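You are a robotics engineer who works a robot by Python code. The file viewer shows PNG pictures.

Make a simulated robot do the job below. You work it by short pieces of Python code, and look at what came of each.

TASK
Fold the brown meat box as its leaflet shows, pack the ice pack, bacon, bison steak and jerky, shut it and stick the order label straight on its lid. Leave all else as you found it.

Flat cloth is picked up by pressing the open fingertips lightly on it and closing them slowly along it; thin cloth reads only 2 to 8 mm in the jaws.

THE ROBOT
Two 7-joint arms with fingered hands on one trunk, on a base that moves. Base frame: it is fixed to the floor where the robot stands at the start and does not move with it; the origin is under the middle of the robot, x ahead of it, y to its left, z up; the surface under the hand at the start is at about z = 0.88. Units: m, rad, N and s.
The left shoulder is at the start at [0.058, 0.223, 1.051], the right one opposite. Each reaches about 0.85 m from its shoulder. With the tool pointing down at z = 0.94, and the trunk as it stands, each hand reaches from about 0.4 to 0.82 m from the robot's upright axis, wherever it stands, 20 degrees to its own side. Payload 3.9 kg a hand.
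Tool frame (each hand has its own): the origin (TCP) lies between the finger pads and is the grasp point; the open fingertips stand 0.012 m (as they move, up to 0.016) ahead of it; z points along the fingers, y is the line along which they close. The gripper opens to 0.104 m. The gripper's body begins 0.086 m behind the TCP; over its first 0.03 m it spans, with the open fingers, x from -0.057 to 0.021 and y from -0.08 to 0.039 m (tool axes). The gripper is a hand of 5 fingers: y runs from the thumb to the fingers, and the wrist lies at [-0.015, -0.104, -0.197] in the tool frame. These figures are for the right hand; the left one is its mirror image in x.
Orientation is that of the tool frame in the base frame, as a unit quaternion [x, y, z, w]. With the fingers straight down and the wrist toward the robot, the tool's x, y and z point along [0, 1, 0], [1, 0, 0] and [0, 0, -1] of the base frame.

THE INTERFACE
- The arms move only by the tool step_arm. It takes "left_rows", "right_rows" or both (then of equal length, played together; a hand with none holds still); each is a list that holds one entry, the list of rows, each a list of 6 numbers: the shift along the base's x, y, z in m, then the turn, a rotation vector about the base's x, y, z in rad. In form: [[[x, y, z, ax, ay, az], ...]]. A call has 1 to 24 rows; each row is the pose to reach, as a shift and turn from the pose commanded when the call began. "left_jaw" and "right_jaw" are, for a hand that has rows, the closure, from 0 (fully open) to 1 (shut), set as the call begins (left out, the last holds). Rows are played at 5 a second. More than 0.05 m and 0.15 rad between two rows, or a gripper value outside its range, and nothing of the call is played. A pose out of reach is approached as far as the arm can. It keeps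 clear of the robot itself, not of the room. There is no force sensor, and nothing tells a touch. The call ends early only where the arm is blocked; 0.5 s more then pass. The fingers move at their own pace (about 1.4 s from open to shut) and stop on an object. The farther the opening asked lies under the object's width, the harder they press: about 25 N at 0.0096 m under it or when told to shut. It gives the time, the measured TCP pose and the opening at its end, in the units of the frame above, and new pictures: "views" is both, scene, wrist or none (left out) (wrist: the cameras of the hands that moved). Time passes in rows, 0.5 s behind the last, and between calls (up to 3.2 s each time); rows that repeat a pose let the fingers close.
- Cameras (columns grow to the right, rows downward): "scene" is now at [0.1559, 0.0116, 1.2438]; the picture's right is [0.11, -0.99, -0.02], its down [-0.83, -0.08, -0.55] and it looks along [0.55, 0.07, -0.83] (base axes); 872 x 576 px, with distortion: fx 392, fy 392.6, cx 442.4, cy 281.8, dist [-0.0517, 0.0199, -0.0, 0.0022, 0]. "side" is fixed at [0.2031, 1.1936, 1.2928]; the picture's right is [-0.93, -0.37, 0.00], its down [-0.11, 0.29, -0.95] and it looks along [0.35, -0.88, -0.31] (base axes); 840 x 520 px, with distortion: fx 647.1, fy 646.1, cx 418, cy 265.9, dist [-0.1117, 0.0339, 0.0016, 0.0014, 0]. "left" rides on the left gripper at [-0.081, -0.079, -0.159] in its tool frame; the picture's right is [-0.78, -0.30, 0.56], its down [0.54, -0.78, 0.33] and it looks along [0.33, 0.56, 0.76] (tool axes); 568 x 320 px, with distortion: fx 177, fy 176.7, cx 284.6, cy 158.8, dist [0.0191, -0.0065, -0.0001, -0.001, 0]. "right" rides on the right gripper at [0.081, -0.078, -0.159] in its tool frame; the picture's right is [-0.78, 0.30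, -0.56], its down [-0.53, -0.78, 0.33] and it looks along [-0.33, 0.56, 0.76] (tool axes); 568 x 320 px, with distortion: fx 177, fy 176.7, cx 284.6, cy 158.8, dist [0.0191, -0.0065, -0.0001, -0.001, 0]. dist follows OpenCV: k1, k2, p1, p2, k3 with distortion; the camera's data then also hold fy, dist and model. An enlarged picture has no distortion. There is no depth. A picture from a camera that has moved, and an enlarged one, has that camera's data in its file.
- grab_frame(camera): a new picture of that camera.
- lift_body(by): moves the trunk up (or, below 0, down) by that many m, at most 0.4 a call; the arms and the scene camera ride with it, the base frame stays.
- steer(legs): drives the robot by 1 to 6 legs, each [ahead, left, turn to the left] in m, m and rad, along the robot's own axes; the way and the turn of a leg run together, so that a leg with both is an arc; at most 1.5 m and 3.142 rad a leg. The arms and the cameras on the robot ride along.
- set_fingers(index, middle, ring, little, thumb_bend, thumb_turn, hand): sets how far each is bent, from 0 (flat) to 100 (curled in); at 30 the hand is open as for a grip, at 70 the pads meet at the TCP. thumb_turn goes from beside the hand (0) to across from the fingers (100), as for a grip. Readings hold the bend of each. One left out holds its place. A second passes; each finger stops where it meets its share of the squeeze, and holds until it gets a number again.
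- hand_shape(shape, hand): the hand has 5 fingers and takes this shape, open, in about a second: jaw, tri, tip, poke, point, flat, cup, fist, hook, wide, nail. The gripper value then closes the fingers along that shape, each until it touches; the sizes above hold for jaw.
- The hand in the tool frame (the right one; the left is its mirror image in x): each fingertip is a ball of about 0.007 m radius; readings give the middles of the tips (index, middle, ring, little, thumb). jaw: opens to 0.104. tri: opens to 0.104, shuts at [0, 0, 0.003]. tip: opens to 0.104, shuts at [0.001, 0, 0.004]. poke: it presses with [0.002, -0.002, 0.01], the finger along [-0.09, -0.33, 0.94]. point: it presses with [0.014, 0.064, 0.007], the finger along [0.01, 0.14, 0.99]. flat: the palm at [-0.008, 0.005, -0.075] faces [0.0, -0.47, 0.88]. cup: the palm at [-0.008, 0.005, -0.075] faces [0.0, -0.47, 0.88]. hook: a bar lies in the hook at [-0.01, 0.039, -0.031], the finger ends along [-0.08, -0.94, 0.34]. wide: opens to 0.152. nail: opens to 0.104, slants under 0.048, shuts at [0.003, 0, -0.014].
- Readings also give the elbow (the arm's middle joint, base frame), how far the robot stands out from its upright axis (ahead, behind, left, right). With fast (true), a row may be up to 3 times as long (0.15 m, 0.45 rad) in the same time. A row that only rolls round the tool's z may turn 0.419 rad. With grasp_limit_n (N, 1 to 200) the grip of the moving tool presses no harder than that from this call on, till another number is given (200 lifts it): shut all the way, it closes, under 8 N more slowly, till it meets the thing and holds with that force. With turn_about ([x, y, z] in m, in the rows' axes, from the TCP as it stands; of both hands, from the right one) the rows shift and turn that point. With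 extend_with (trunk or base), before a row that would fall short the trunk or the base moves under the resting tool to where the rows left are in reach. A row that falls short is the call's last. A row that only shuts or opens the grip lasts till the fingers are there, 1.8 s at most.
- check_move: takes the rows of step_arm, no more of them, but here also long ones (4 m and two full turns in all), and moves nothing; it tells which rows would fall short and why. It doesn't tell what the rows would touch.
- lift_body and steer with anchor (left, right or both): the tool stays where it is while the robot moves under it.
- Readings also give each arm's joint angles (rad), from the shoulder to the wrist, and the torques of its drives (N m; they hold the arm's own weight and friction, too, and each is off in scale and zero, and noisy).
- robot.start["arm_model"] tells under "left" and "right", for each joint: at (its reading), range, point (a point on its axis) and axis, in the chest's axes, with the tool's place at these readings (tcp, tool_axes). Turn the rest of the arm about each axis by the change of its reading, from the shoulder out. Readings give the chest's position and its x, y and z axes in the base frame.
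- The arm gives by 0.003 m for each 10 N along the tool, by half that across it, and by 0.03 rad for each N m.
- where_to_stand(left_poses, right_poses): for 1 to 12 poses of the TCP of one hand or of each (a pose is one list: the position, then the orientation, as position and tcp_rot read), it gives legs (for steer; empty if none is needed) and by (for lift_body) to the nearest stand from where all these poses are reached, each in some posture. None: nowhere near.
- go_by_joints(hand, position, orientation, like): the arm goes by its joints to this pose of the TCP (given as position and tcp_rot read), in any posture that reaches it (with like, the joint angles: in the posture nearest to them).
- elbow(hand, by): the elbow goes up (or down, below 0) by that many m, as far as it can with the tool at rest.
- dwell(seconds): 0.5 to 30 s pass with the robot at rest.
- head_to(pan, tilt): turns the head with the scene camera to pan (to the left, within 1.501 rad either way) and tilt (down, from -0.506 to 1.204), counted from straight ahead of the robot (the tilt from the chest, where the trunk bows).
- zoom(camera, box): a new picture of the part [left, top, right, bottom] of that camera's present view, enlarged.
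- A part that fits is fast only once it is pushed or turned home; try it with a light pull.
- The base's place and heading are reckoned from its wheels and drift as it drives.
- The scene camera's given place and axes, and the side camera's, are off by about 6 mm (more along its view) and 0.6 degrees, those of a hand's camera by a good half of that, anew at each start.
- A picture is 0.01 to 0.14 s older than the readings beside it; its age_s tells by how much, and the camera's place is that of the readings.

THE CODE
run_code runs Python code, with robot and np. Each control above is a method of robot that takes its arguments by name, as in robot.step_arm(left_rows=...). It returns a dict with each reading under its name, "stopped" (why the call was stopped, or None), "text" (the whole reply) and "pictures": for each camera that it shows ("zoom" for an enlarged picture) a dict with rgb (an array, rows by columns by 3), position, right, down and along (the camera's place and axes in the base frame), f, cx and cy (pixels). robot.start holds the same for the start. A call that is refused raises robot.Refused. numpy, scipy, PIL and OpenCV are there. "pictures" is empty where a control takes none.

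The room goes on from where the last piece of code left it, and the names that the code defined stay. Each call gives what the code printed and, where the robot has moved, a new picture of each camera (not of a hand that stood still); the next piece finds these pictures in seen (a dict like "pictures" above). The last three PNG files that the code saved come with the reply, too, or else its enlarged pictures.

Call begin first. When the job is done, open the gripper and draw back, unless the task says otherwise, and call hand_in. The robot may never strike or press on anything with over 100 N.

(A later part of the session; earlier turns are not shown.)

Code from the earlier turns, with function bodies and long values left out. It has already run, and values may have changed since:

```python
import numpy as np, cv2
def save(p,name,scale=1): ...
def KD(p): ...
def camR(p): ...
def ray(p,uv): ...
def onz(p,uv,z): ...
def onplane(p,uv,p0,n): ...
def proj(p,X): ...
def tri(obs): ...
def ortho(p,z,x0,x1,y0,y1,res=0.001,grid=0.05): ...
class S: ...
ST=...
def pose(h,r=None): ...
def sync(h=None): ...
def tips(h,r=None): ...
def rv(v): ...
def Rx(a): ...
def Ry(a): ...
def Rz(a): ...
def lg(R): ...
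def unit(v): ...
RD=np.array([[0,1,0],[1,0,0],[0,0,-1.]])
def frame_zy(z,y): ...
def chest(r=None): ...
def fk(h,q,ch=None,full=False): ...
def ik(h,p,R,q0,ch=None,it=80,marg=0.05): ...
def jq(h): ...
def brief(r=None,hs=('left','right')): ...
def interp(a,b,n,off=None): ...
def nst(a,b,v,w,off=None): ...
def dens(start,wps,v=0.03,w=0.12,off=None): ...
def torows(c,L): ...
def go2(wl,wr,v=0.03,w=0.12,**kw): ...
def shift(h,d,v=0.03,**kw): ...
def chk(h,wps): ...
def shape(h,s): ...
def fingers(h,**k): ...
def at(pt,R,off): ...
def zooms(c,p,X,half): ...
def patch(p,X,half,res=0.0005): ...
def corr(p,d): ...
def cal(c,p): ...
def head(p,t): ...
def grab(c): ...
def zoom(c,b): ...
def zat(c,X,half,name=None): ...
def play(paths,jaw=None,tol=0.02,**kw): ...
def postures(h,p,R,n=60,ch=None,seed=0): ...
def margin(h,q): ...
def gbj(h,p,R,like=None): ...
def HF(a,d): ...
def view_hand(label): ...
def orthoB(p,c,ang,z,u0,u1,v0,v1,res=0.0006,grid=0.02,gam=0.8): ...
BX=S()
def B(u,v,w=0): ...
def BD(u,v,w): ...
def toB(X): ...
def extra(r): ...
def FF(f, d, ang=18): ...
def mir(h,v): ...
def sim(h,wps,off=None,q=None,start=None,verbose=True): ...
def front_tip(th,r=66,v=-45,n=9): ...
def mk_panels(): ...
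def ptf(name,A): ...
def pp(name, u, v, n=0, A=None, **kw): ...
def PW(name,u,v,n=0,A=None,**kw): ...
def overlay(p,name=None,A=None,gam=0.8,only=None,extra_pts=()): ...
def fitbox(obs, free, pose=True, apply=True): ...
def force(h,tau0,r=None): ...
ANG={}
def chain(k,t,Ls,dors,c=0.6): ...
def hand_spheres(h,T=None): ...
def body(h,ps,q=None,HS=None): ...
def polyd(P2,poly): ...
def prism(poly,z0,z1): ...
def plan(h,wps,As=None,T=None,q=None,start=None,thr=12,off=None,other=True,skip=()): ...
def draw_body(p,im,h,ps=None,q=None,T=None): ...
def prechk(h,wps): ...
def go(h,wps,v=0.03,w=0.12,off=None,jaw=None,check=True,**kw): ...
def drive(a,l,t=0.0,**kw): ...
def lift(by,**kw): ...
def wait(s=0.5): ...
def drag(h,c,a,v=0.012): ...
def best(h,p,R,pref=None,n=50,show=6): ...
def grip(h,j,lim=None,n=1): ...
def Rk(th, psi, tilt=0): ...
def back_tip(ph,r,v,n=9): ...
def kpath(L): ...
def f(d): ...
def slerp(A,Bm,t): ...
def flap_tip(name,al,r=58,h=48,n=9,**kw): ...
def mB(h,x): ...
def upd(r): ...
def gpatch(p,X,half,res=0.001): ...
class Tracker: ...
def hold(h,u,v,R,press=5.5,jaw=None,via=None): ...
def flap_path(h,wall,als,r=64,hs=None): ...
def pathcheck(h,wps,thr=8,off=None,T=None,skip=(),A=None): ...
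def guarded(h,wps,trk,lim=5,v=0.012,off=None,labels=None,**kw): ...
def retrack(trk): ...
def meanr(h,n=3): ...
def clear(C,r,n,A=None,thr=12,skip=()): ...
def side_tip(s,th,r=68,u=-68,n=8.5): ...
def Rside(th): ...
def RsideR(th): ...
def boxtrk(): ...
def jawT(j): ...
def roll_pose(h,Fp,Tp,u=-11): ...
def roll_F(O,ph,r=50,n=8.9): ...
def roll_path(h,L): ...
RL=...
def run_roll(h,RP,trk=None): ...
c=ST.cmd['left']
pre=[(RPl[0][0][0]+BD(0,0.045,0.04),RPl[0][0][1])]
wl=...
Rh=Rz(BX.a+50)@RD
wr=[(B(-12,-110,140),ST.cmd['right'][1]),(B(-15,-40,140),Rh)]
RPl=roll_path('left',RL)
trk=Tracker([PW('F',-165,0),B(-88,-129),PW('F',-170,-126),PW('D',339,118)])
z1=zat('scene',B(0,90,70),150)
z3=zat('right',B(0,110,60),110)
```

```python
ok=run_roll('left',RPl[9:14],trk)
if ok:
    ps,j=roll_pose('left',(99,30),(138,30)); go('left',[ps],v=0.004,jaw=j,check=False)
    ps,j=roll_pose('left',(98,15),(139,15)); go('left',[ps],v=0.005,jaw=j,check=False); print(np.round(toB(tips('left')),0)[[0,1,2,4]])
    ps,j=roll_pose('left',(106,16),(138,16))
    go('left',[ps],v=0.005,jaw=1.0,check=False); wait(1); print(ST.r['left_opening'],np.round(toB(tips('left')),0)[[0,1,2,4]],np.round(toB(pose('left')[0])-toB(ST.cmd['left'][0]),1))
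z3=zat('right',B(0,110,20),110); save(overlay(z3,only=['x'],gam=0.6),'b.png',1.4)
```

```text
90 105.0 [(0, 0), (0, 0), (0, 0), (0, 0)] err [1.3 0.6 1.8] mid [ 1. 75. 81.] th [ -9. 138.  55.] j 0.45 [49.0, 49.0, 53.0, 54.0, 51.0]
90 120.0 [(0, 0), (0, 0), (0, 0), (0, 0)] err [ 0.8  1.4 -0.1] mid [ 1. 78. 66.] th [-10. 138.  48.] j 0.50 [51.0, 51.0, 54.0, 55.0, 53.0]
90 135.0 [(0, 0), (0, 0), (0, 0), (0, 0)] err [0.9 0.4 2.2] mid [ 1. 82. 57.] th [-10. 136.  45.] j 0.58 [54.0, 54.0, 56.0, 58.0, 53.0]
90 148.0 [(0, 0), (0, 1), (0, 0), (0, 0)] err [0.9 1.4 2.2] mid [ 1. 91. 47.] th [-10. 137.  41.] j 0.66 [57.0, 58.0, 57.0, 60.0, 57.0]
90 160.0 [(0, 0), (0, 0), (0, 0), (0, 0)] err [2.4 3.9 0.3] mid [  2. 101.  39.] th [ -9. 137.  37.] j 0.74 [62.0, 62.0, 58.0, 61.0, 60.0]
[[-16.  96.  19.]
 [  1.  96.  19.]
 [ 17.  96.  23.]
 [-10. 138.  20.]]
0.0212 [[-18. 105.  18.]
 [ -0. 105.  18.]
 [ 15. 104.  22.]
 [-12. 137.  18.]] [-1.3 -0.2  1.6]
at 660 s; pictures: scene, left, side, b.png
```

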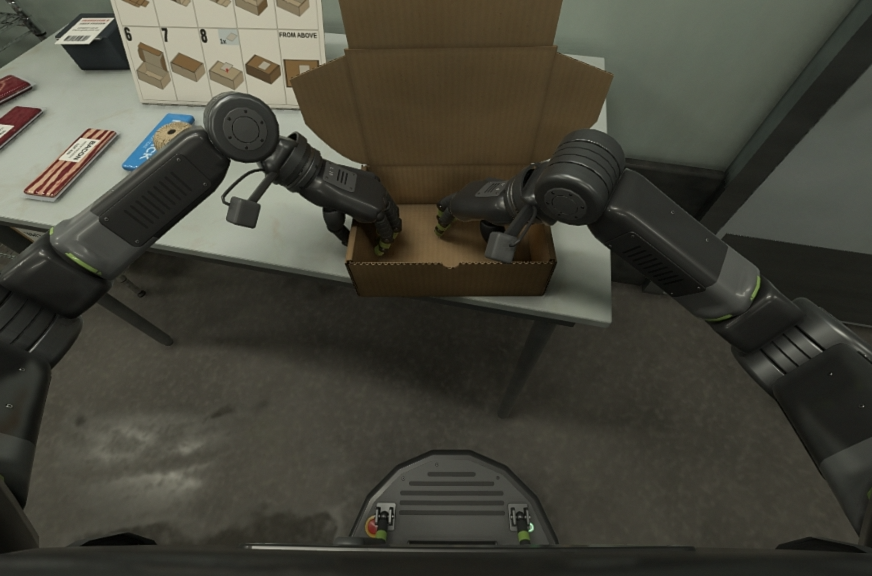

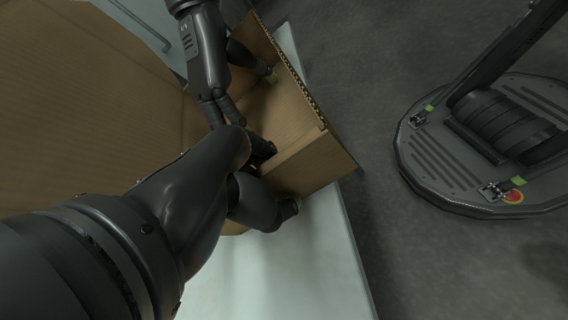

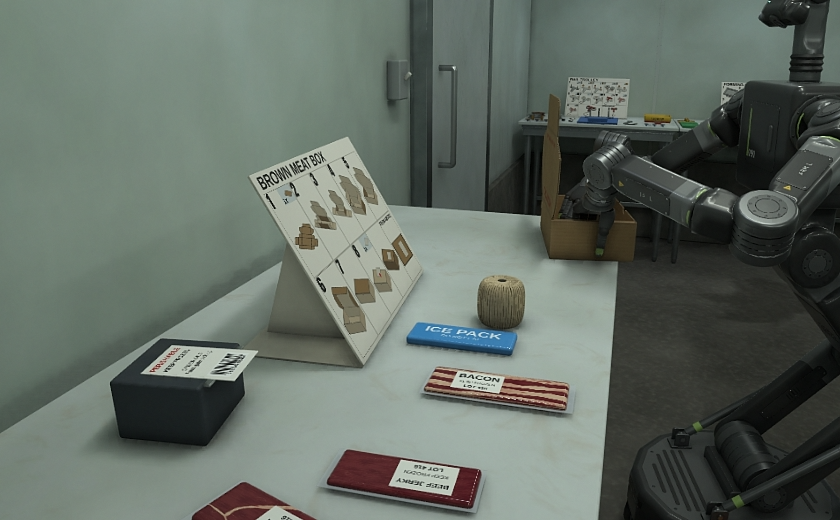

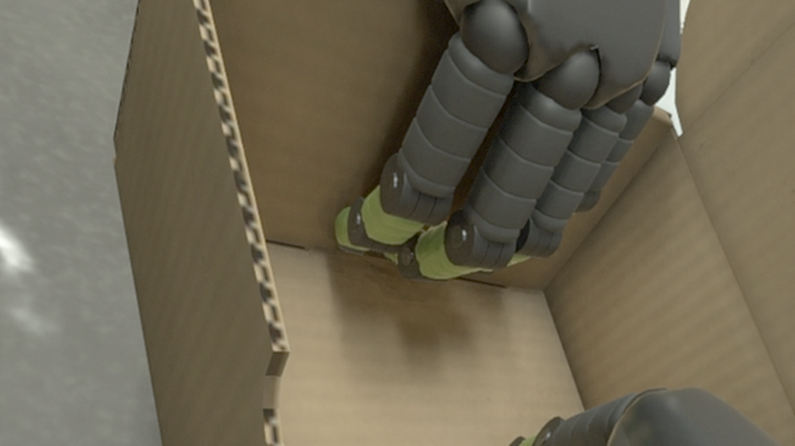

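```python
t0=ST.r['left_joint torques']
for i in range(5):
    shift('left',[0,0,0.002],v=0.004); T=toB(tips('left'))
    print(i,ST.r['left_opening'],np.round(T[1],1),np.round(T[4],1),'err',np.round(toB(pose('left')[0])-toB(ST.cmd['left'][0]),1),'F',np.round(force('left',t0)@Rz(BX.a),1))
    if ST.r['left_opening']<0.011: break
z3=zat('right',B(0,110,20),110); save(overlay(z3,only=['x'],gam=0.6),'b.png',1.4)
```

```text
0 0.015 [  1.  111.2  17. ] [-11.2 136.8  18.4] err [ 0.3  2.4 -0.6] F [ 0.1  4.4 -2.4]
1 0.0139 [  0.7 115.2  17.1] [-11.3 137.1  18.9] err [ 0.3  4.3 -3.6] F [-2.8 10.4 -5.1]
2 0.0125 [  0.9 117.3  17.5] [-11.3 137.5  19.5] err [ 0.3  4.7 -5.1] F [-1.2 10.1 -8.7]
3 0.0095 [  0.6 116.2  18.4] [-10.8 135.9  18.7] err [ 0.   3.6 -6.2] F [ -0.8   7.7 -12.6]
at 667 s; pictures: scene, left, side, b.png
```

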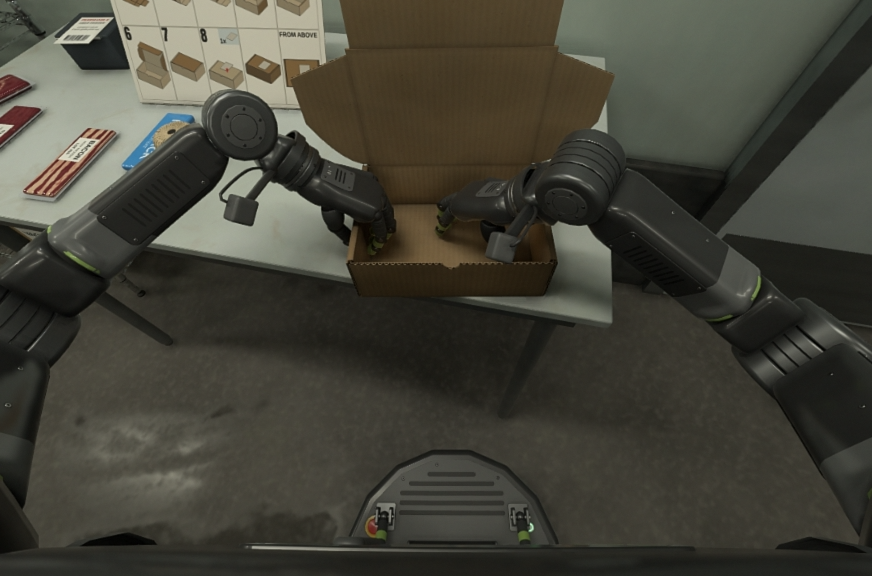

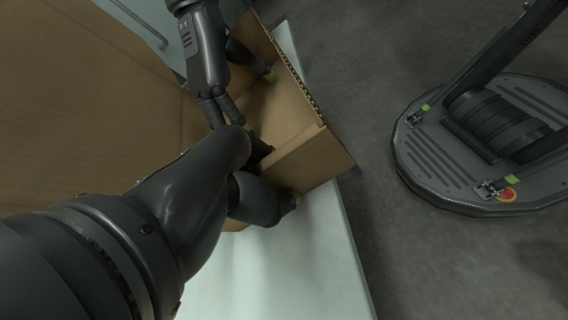

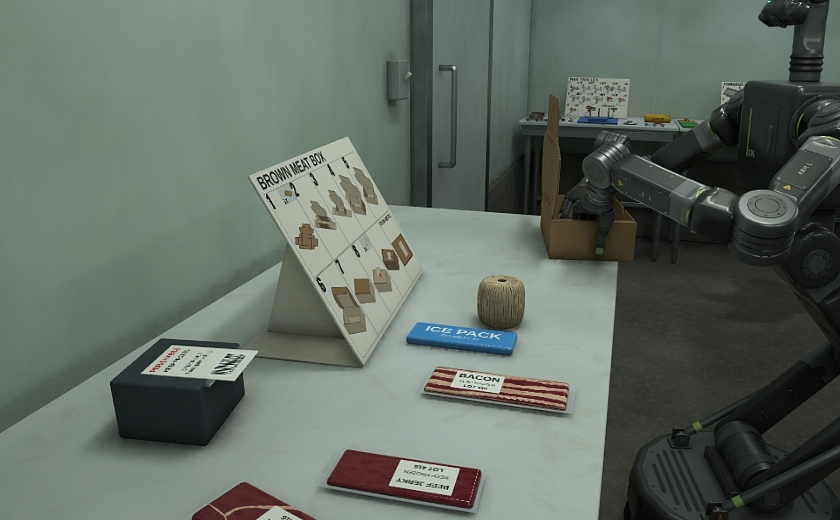

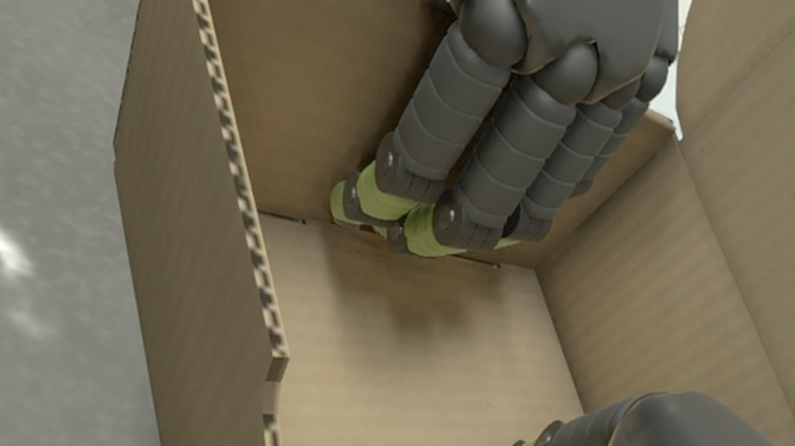

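```python
shift('left',BD(0,0.003,-0.008),v=0.004); wait(0.5); print(ST.r['left_opening'])
ANG.update(Ol=90,Sl=90,Il=90,Kl=90,Fl=90,F=89,K=89)
grip('left',0.68); wait(0.5)
shift('left',[0,0,0.11],v=0.015)
z3=zat('right',B(0,118,5),70); save(overlay(z3,only=['x'],gam=0.6),'b.png',1.4)
c=ST.cmd['right']; go('right',[(c[0]+[0,0,0.05],c[1]),(B(-20,-60,150),c[1]),(B(-40,-230,170),Rz(BX.a+60)@Ry(-15)@RD)])
c=ST.cmd['left']; go('left',[(B(-40,230,170),Rz(BX.a-60)@Ry(-15)@RD)])
z1=zat('scene',B(0,0,50),150); overlay(z1,'a.png',only=['x'],gam=0.7)
```

```text
0.0081
grip left 0.034 [58.0, 58.0, 58.0, 57.0, 56.0, 100.0]
at 683 s; pictures: scene, right, left, side, b.png, a.png
```

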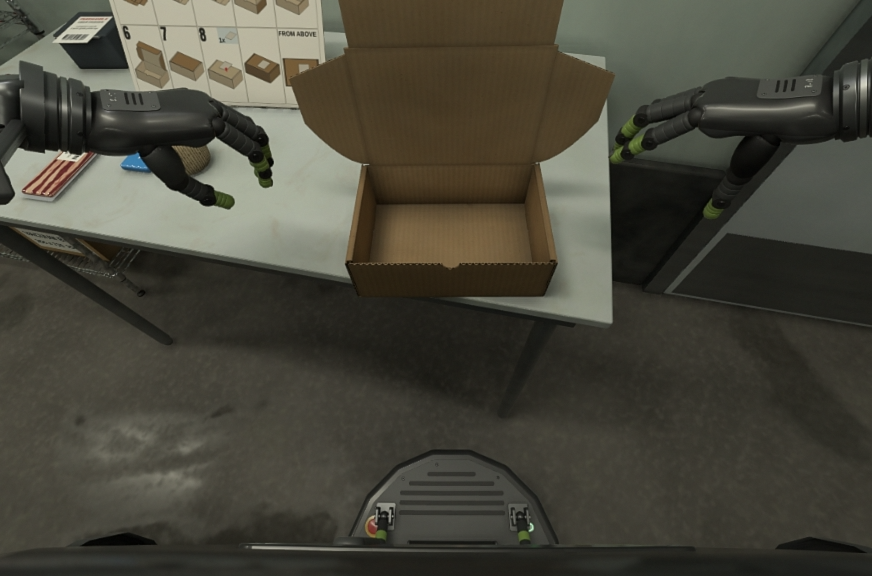

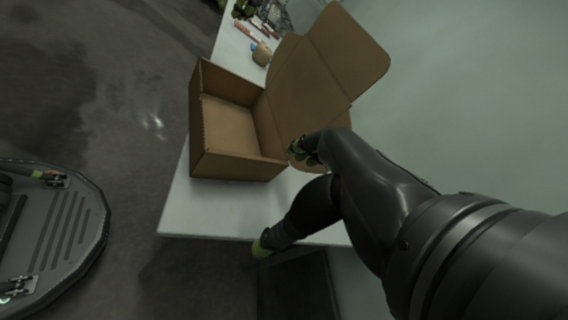

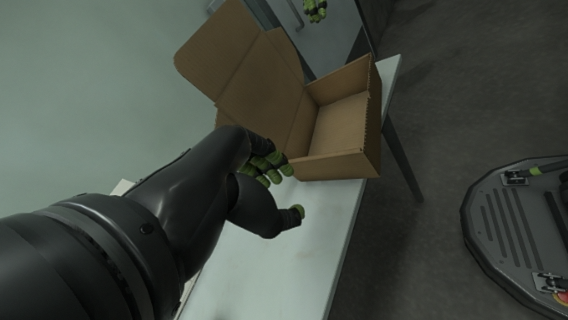

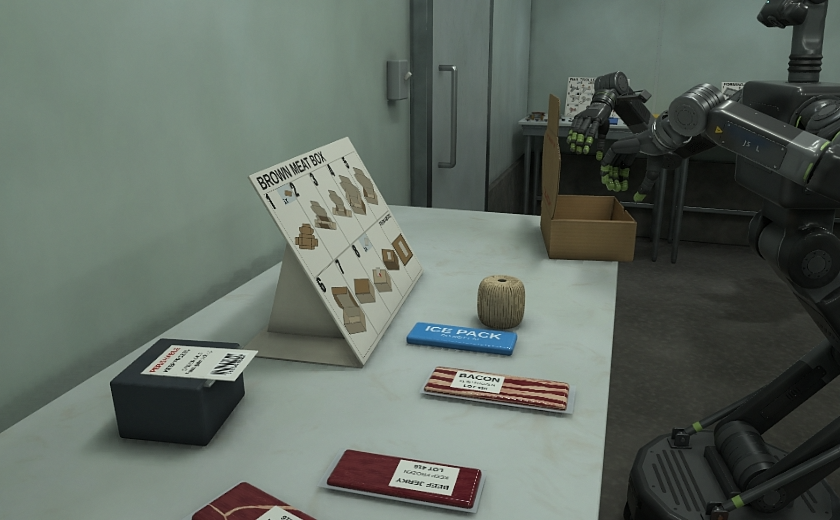

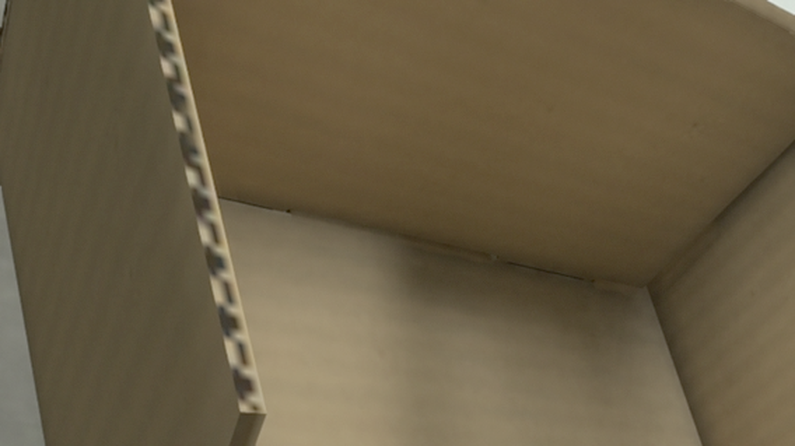

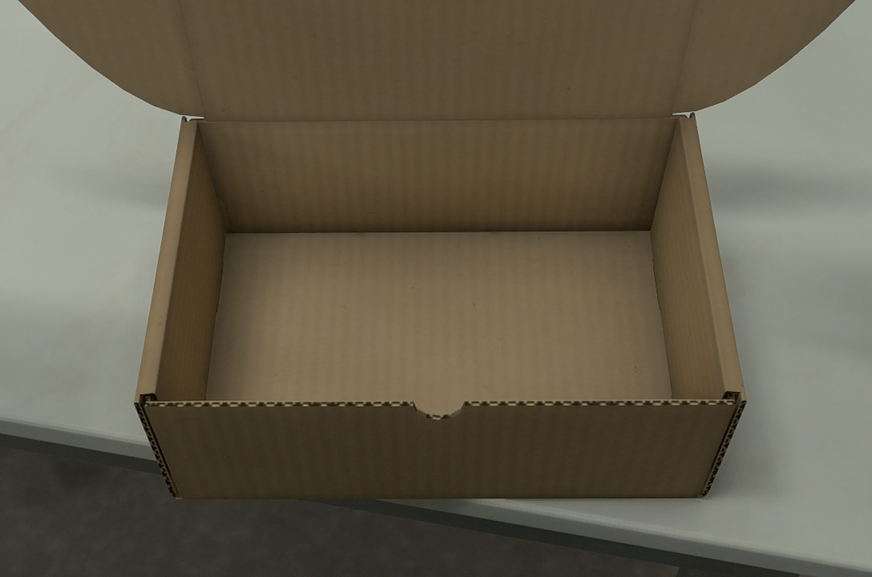

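```python
Rg=Rz(BX.a)@Rx(20)@RD
wp=[(B(-86.5,-60,150),Rg),(B(-87.5,35,135),Rg),(B(-87.5,35,52),Rg)]
c1=np.array([0.405,-0.212,BX.c[2]]); Q=Rz(3.5-BX.a); end=(c1+Q@(wp[-1][0]-BX.c),Q@Rg)
plan('right',wp+[end],skip=['F'],T=jawT(0.5)); prechk('right',wp+[end])
go('right',wp[:2],jaw=0.5); go('right',wp[2:],v=0.02)
grip('right',1.0,12); wait(0.5); print(np.round(toB(tips('right'))[[0,1,4]],1))
drag('right',c1,3.5)
grip('right',0.5); c=ST.cmd['right']
go('right',[(c[0]+[0,0,0.09],c[1]),(B(-70,-230,190),Rz(BX.a+50)@Ry(-15)@RD)])
z1=zat('scene',B(0,0,80),230); overlay(z1,'a.png')
```

```text
0 [ 1.   0.5 -0.7  2.5  0.8 -1.9  1.4] m0.06   
1 [ 1.1  0.2 -1.   2.3  0.6 -2.   1.6] m0.05   
2 [ 0.9  0.3 -1.2  2.3  0.4 -1.8  1.6] m0.12   
3 [ 1.   0.1 -1.2  1.9  0.3 -1.8  1.7] m0.22  Il:th3 12 
grip right 0.0 [70.0, 71.0, 70.0, 72.0, 68.0, 100.0]
[[-80.9  42.1  50.6]
 [-81.9  26.3  44. ]
 [-93.4  36.7  49. ]]
grip right 0.051 [50.0, 50.0, 50.0, 50.0, 52.0, 100.0]
at 699 s; pictures: scene, right, side, a.png
```

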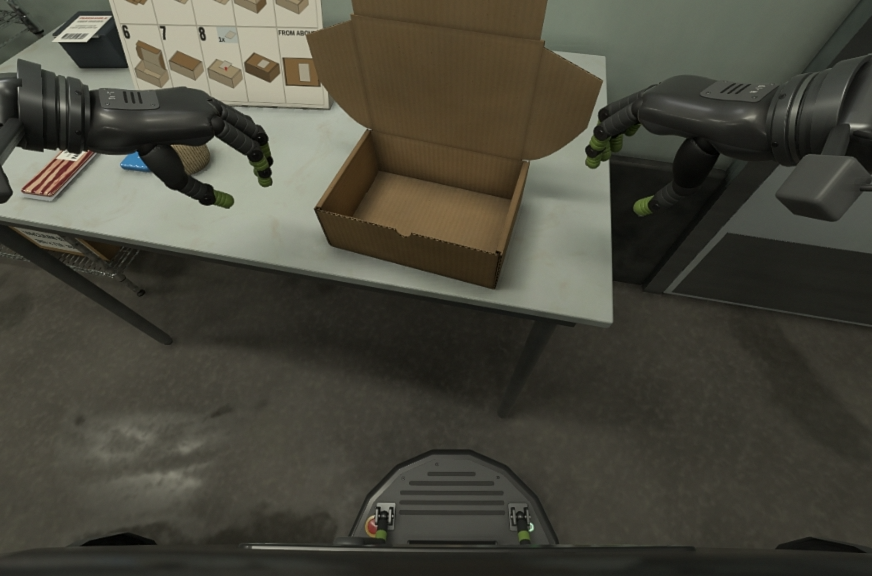

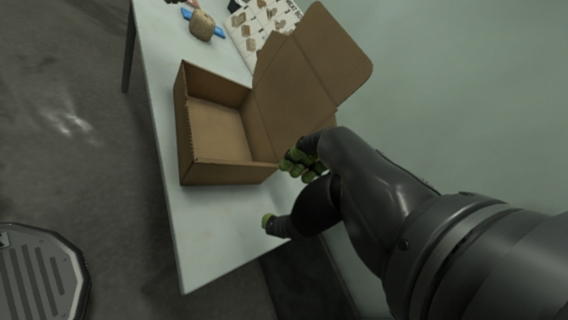

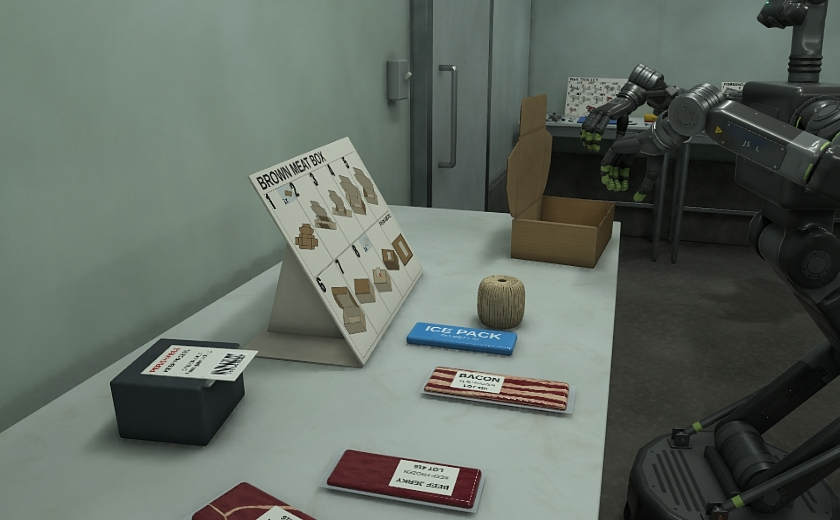

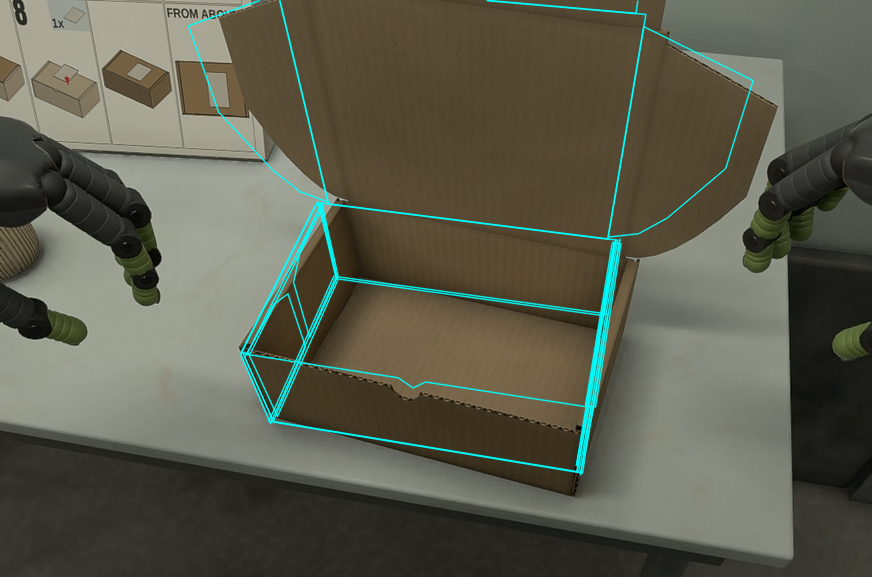

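```python
def drive_to(x,y,hd,**kw):
    x0,y0,h0=ST.r['robot x, y, heading']; t=hd-h0
    d=Rz(-np.degrees(h0+t/2))@np.array([x-x0,y-y0,0]); drive(float(d[0]),float(d[1]),float(t),**kw)
BX.a=-2; BX.c[:2]=[0.397,-0.22]
fitbox([(z1,'Ol',-87.5,212,(240,346)),(z1,'Or',-87.5,-212,(586,431)),(z1,'floor',-86.5,-129,(576,494)),(z1,'Dr',306,-191,(777,106)),(z1,'Dl',306,191,(218,17)),(z1,'Or',87.5,-212,(638,259)),(z1,'Ol',87.5,212,(333,197))],['D'])
drive_to(-0.065,-0.205,np.radians(BX.a)); head(0,0.88)
z1=zat('scene',B(30,0,130),260); overlay(z1,'a.png')
```

```text
fit {'D': np.float64(2.0)} [ 0.3984 -0.2194  0.8825] -2.4 res [1.6 0.6 0.7 0.3 0.3 1.4 4.5]
drive None [-0.0675, -0.2037, -0.035] []
at 702 s; pictures: scene, right, left, side, a.png
```

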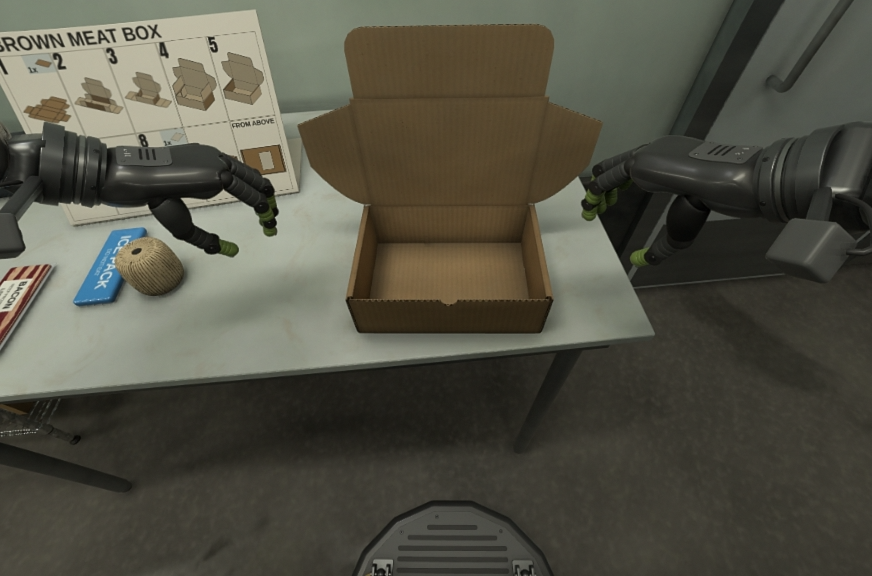

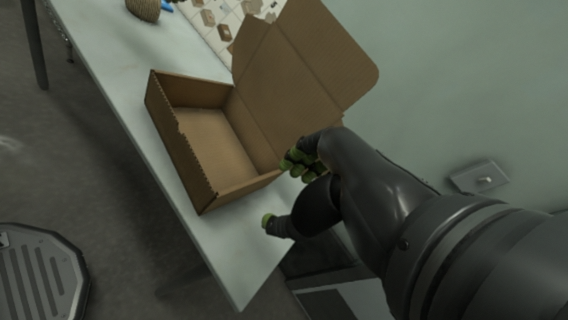

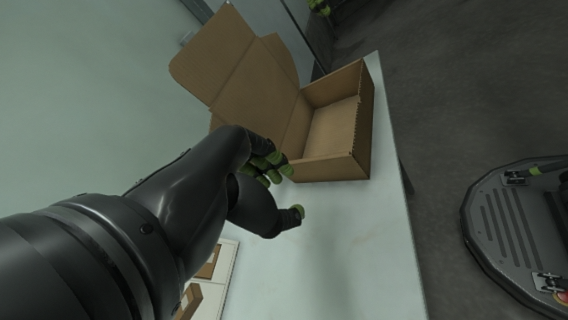

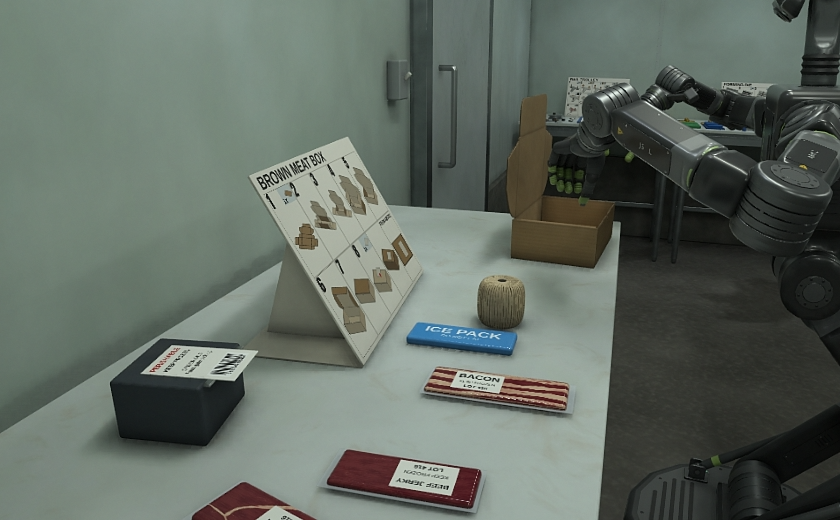

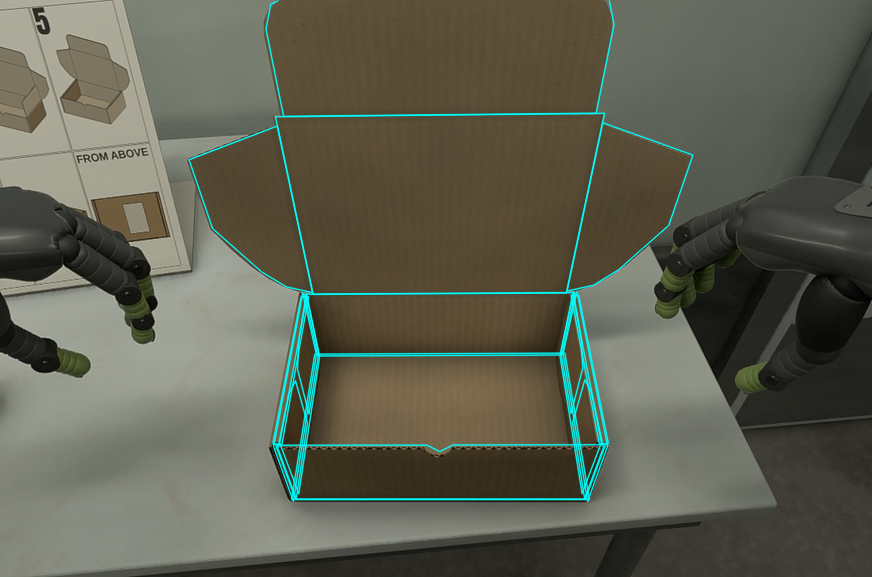

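```python
Rh=Rz(BX.a-90)@RD
wl=[(B(-15,60,150),Rh),(B(0,-35,130),Rh),(B(0,-35,30),Rh),(B(18,-35,14),Rh)]
plan('left',wl,thr=15,T=jawT(0)); print(chk('left',wl)[:100])
shape('right','point'); wait(0.5)
P=np.array(ST.r['right_fingertips'][0])
def tuck_tip(T,r=60,v=-70,D=None):
    return PW('T',339+r,v,-2.8-7.6,T=T,D=ANG['D'] if D is None else D)
def Rt(T): return FF(BD(np.interp(T,[0,90],[-0.3,0.0]),1,np.interp(T,[0,90],[-0.15,-0.6])),BD(1,0.2,np.interp(T,[0,90],[0.0,1.0])))
Ts=[-15,0,15,30,45,60,72,85]
wp=[at(tuck_tip(T),Rt(T),P) for T in Ts]
pre=[at(B(20,-240,300),Rt(0),P),at(B(120,-200,320),Rt(0),P),at(B(125,-70,312),Rt(0),P)]
plan('right',pre+wp,[{}]*3+[{'T':max(0,T)} for T in Ts],thr=10,other=False); pathcheck('right',pre+wp[:1],off=P); print(chk('right',pre+wp)[:200])
```

```text
0 [ 1.3  0.5 -0.9  1.7  1.7 -1.5 -0.5] m0.47   
1 [ 1.3  0.3 -1.   1.5  1.5 -1.4 -0.5] m0.53   
2 [ 1.2  0.3 -1.1  1.5  1.4 -1.3 -0.6] m0.62   
3 [ 1.1  0.3 -1.1  1.4  1.5 -1.3 -0.6] m0.70  floor:midT 3,idxT 4,thT 5  D:wrist 3,palm 11,lit1 11  table:midT 6,idxT 7,thT 7 
every row is in reach | left fingertips at the last pose, as now bent (base frame): [[0.408, -0.279,
0 [ 1.3  1.2 -1.1  1.4  2.8 -1.4  0.2] m0.06   
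1 [ 1.5  0.8 -1.1  0.9  2.7 -1.5  0.2] m0.10   
2 [ 1.4  0.7 -1.1  1.1  2.6 -1.2  0.3] m0.20   
3 [ 1.4  0.7 -1.1  1.2  2.6 -1.1  0.3] m0.23  T:mid2 2,th3 3,thT 5 
4 [ 1.4  0.8 -1.1  1.3  2.6 -1.1  0.3] m0.23  T:thT -6,idxT 1,th3 1 
5 [ 1.4  0.8 -1.1  1.4  2.6 -1.   0.2] m0.26  T:thT -6,idxT 1,th3 1 
6 [ 1.3  0.9 -1.1  1.5  2.5 -1.   0.1] m0.31  T:thT -6,idxT 1,th3 2 
7 [ 1.3  0.9 -1.1  1.6  2.5 -0.9  0. ] m0.36  T:thT -4,idxT 1,th3 3 
8 [ 1.3  1.  -1.1  1.7  2.4 -0.9 -0.1] m0.41  T:thT 0,idxT 1,idx3 4 
9 [ 1.3  1.  -1.1  1.7  2.4 -0.8 -0.1] m0.48  T:idxT 1,thT 3,idx3 4 
10 [ 1.3  1.  -1.1  1.8  2.3 -0.8 -0.2] m0.54  T:idxT 1,idx3 5,mid2 6 
  step 41 [  57. -108.  297.] T:mid2 2,th3 3,thT 5
every row is in reach | right fingertips at the last pose, as now bent (base frame): [[0.421, -0.291, 1.147], [0.398, -0.383, 1.141], [0.407, -0.393, 1.133], [0.416, -0.4, 1.128], [0.401, -0.328, 1.15
at 704 s; pictures: scene, right, side
```

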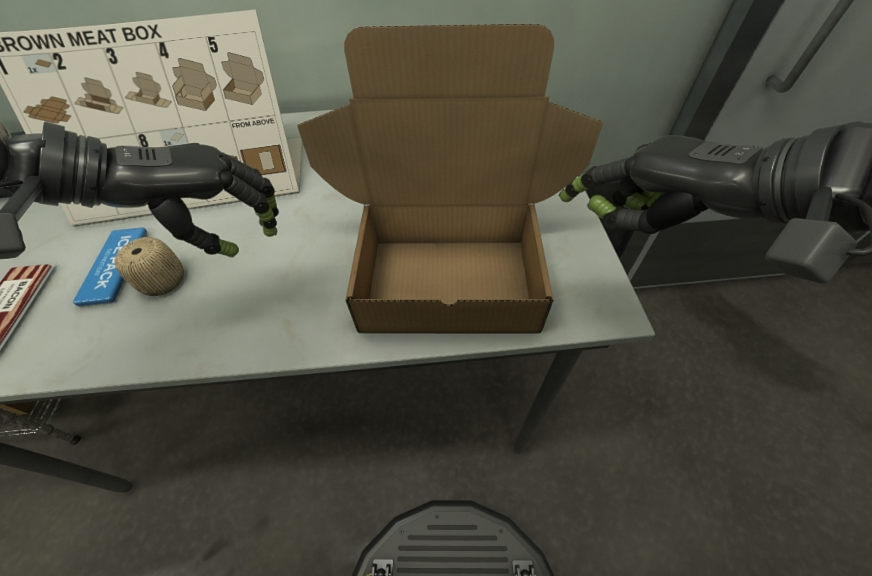

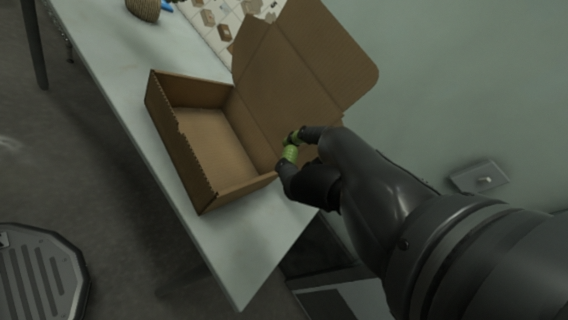

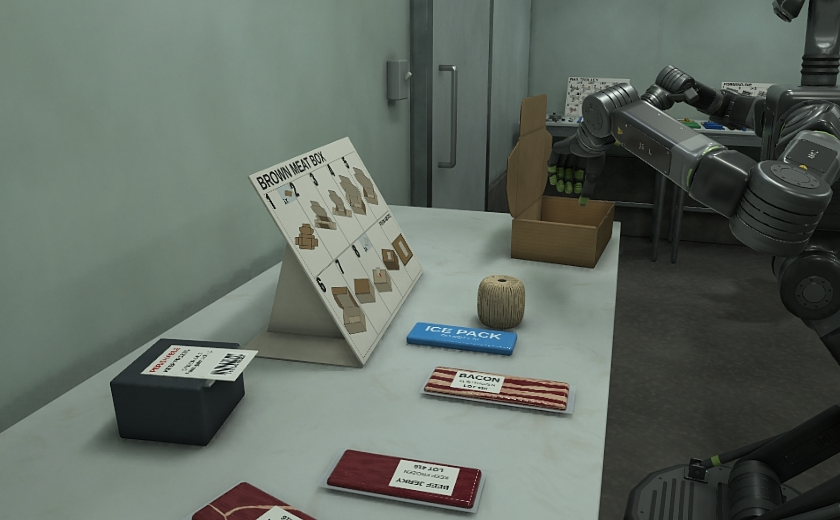

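```python
import inspect
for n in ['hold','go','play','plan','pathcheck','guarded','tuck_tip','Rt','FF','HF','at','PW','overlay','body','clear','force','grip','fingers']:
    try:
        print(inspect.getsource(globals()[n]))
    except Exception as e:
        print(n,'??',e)
print(ANG)
brief()
```

```text
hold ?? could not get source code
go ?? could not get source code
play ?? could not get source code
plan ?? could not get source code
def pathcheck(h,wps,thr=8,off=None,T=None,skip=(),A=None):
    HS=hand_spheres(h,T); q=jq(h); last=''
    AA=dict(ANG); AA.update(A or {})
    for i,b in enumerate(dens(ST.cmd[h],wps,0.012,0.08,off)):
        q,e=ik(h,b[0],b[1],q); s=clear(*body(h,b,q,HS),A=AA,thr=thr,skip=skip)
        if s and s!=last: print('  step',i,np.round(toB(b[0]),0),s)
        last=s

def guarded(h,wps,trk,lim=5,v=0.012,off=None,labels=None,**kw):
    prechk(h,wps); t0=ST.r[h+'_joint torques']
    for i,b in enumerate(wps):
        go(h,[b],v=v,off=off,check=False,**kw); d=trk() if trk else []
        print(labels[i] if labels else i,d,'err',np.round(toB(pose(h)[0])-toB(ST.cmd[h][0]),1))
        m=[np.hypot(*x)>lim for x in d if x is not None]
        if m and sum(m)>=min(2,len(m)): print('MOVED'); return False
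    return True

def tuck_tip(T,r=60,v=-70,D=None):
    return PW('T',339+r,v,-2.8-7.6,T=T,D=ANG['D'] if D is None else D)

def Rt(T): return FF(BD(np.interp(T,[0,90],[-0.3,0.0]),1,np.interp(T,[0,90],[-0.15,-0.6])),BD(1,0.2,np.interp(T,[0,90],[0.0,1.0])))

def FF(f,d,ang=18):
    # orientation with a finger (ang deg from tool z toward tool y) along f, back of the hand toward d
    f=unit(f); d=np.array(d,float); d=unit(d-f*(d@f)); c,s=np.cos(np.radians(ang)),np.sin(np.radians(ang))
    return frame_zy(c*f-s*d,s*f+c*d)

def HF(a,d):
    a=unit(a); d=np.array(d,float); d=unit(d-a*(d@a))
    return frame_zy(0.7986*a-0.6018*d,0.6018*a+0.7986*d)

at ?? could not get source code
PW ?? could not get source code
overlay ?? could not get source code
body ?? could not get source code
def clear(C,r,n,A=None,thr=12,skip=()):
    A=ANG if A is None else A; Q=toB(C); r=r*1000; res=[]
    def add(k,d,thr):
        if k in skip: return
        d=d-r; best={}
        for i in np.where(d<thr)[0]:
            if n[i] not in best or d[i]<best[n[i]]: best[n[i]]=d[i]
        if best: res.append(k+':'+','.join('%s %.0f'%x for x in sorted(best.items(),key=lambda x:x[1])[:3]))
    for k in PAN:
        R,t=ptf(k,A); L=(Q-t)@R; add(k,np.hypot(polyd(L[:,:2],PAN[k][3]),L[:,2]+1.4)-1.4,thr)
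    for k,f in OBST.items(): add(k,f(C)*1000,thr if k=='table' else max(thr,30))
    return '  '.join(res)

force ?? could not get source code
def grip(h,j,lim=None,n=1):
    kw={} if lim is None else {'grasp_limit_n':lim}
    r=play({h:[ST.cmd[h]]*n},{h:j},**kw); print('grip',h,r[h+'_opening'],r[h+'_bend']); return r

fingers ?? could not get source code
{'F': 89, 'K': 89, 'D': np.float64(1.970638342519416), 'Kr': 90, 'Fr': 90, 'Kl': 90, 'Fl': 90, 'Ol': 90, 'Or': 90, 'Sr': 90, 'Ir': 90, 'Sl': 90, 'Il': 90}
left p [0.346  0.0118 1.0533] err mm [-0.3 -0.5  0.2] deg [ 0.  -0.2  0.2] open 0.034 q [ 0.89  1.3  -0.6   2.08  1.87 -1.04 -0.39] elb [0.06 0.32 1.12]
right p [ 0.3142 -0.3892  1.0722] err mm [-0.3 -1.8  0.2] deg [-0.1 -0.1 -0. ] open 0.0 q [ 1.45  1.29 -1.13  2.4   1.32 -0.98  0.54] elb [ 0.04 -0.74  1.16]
at 704 s; pictures: none, as the robot has not moved
```

```python
p=grab('scene'); save(p,'s0.png',1.5)
q=grab('side'); save(q,'s1.png',1.5)
```

```text
at 704 s; pictures: s0.png, s1.png
```

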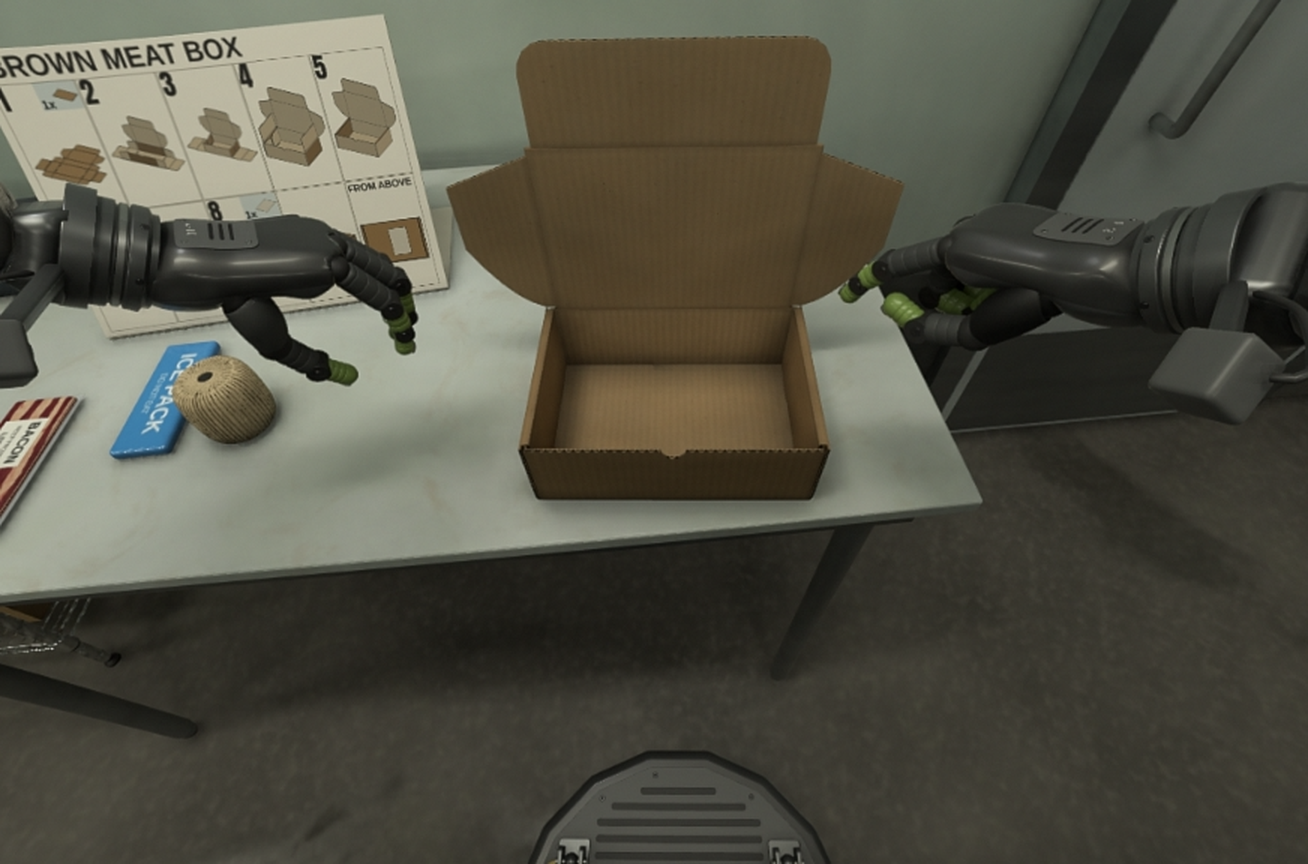

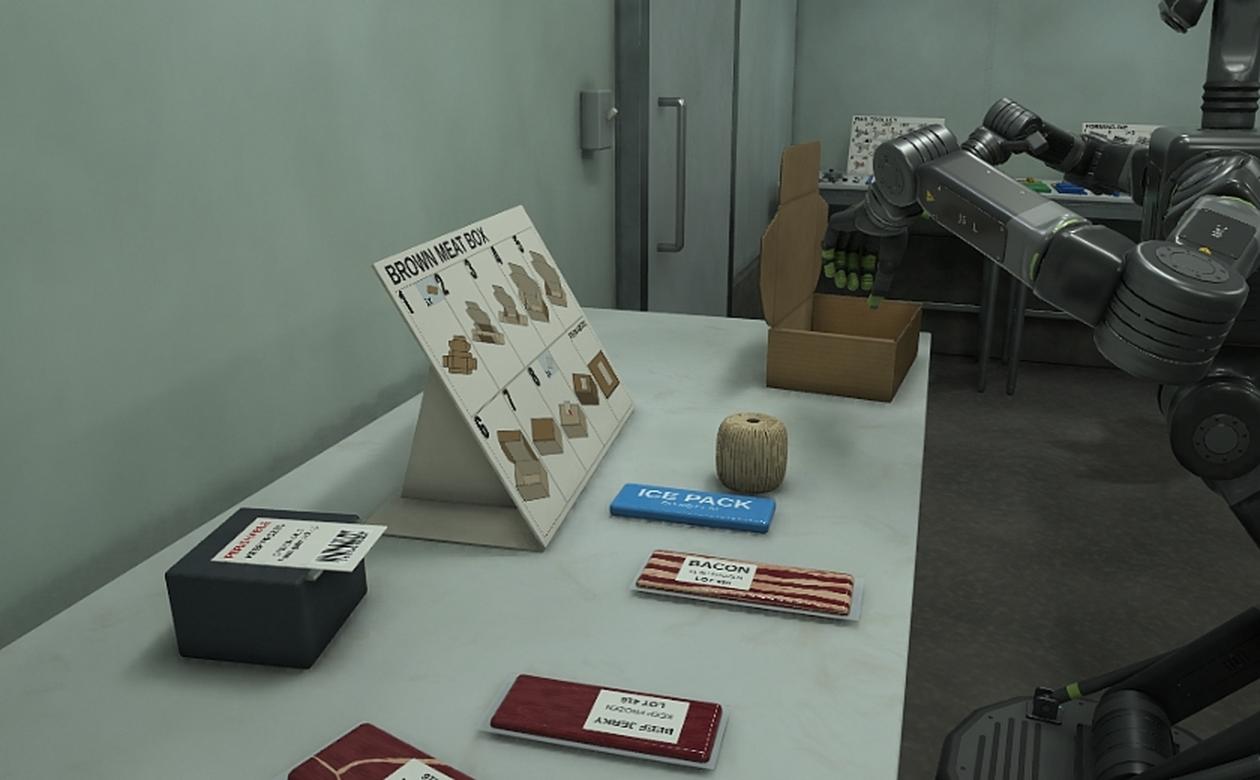

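```python
Rh=Rz(BX.a-90)@RD
wl=[(B(-15,60,150),Rh),(B(0,-35,130),Rh),(B(0,-35,30),Rh),(B(18,-35,14),Rh)]
ql=plan('left',wl,T=jawT(0) if 0 else None,thr=10)
print(np.round(toB(fk('left',ql,full=True)[2]),0))
tipo=np.array(ST.r['right_fingertips'][0]); print(np.array(ST.r['right_fingertips']))
Ts=[-12,0,15,30,45,60,75,85,95]
wp=[at(tuck_tip(T,v=-92),Rt(max(T,0)),tipo) for T in Ts]
print([np.round(toB(tuck_tip(T,v=-92))) for T in Ts])
print('pre',[np.round(toB(p+R@tipo)) for p,R in pre])
plan('right',pre+wp,As=[{}]*len(pre)+[{'T':max(T,0)} for T in Ts],thr=8)
```

```text
0 [ 1.3  0.5 -0.9  1.7  1.7 -1.5 -0.5] m0.47   
1 [ 1.3  0.3 -1.   1.5  1.5 -1.4 -0.5] m0.53   
2 [ 1.2  0.3 -1.1  1.5  1.4 -1.3 -0.6] m0.62   
3 [ 1.1  0.3 -1.1  1.4  1.5 -1.3 -0.6] m0.70  floor:idxT 3,midT 4,thT 4  D:wrist 3  table:idxT 6,midT 7,thT 7 
[[-444.  148.  290.]
 [-445.  218.  290.]
 [-361.  247.  248.]
 [-157.  299.  156.]
 [ -85.  232.  167.]
 [  33.   69.  211.]
 [  33.   36.  167.]]
[[ 0.0142  0.0632 -0.0001]
 [-0.0106 -0.0072 -0.0586]
 [-0.025  -0.0102 -0.0618]
 [-0.0367 -0.0099 -0.0649]
 [ 0.0176  0.0313 -0.0273]]
[array([105., -92., 308.]), array([ 93., -92., 311.]), array([ 77., -92., 311.]), array([ 62., -92., 307.]), array([ 48., -92., 299.]), array([ 37., -92., 288.]), array([ 29., -92., 274.]), array([ 26., -92., 264.]), array([ 24., -92., 254.])]
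pre [array([  20., -240.,  300.]), array([ 120., -200.,  320.]), array([125., -70., 312.])]
0 [ 1.3  1.2 -1.1  1.4  2.8 -1.4  0.2] m0.06   
1 [ 1.5  0.8 -1.1  0.9  2.7 -1.5  0.2] m0.10   
2 [ 1.4  0.7 -1.1  1.1  2.6 -1.2  0.3] m0.20   
3 [ 1.4  0.8 -1.1  1.2  2.6 -1.2  0.3] m0.22   
4 [ 1.4  0.8 -1.1  1.3  2.6 -1.2  0.3] m0.22  T:idxT 1,idx3 4 
5 [ 1.4  0.9 -1.1  1.4  2.6 -1.1  0.2] m0.24  T:idxT 1,idx3 4 
6 [ 1.3  0.9 -1.1  1.5  2.6 -1.   0.1] m0.28  T:idxT 1,idx3 4 
7 [ 1.3  1.  -1.   1.6  2.5 -1.  -0. ] m0.33  T:idxT 1,idx3 4 
8 [ 1.3  1.  -1.   1.7  2.5 -0.9 -0.1] m0.38  T:idxT 1,idx3 4 
9 [ 1.3  1.  -1.   1.7  2.4 -0.9 -0.2] m0.46  T:idxT 1,idx3 5 
10 [ 1.3  1.1 -1.   1.7  2.4 -0.9 -0.2] m0.49  T:idxT 1,idx3 5 
11 [ 1.2  1.1 -1.   1.8  2.4 -0.9 -0.2] m0.51  T:idxT 1,idx3 5
at 704 s; pictures: none, as the robot has not moved
```

```python
hold('left',18,-35,Rh,press=15,jaw=0,via=wl[:3])
p=grab('scene'); overlay(p,'s0.png')
z=zat('side',B(40,0,170),130); overlay(z,'s1.png')
brief()
```

```text
hold [ 0.1  4.1 25.1] [[13.0, -97.0, 8.0], [30.0, -95.0, 9.0], [19.0, 23.0, 6.0]]
left p [ 0.4155 -0.2578  0.892 ] err mm [ 0.6 -2.7 14.5] deg [-1.9 -1.   0.1] open 0.1024 q [ 1.13  0.31 -1.1   1.41  1.45 -1.22 -0.67] elb [0.25 0.09 1.04]
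right p [ 0.3128 -0.3893  1.072 ] err mm [-1.7 -1.9  0. ] deg [-0.1 -0.1 -0. ] open 0.0 q [ 1.45  1.29 -1.13  2.4   1.32 -0.98  0.54] elb [ 0.04 -0.74  1.16]
at 709 s; pictures: scene, left, side, s0.png, s1.png
```

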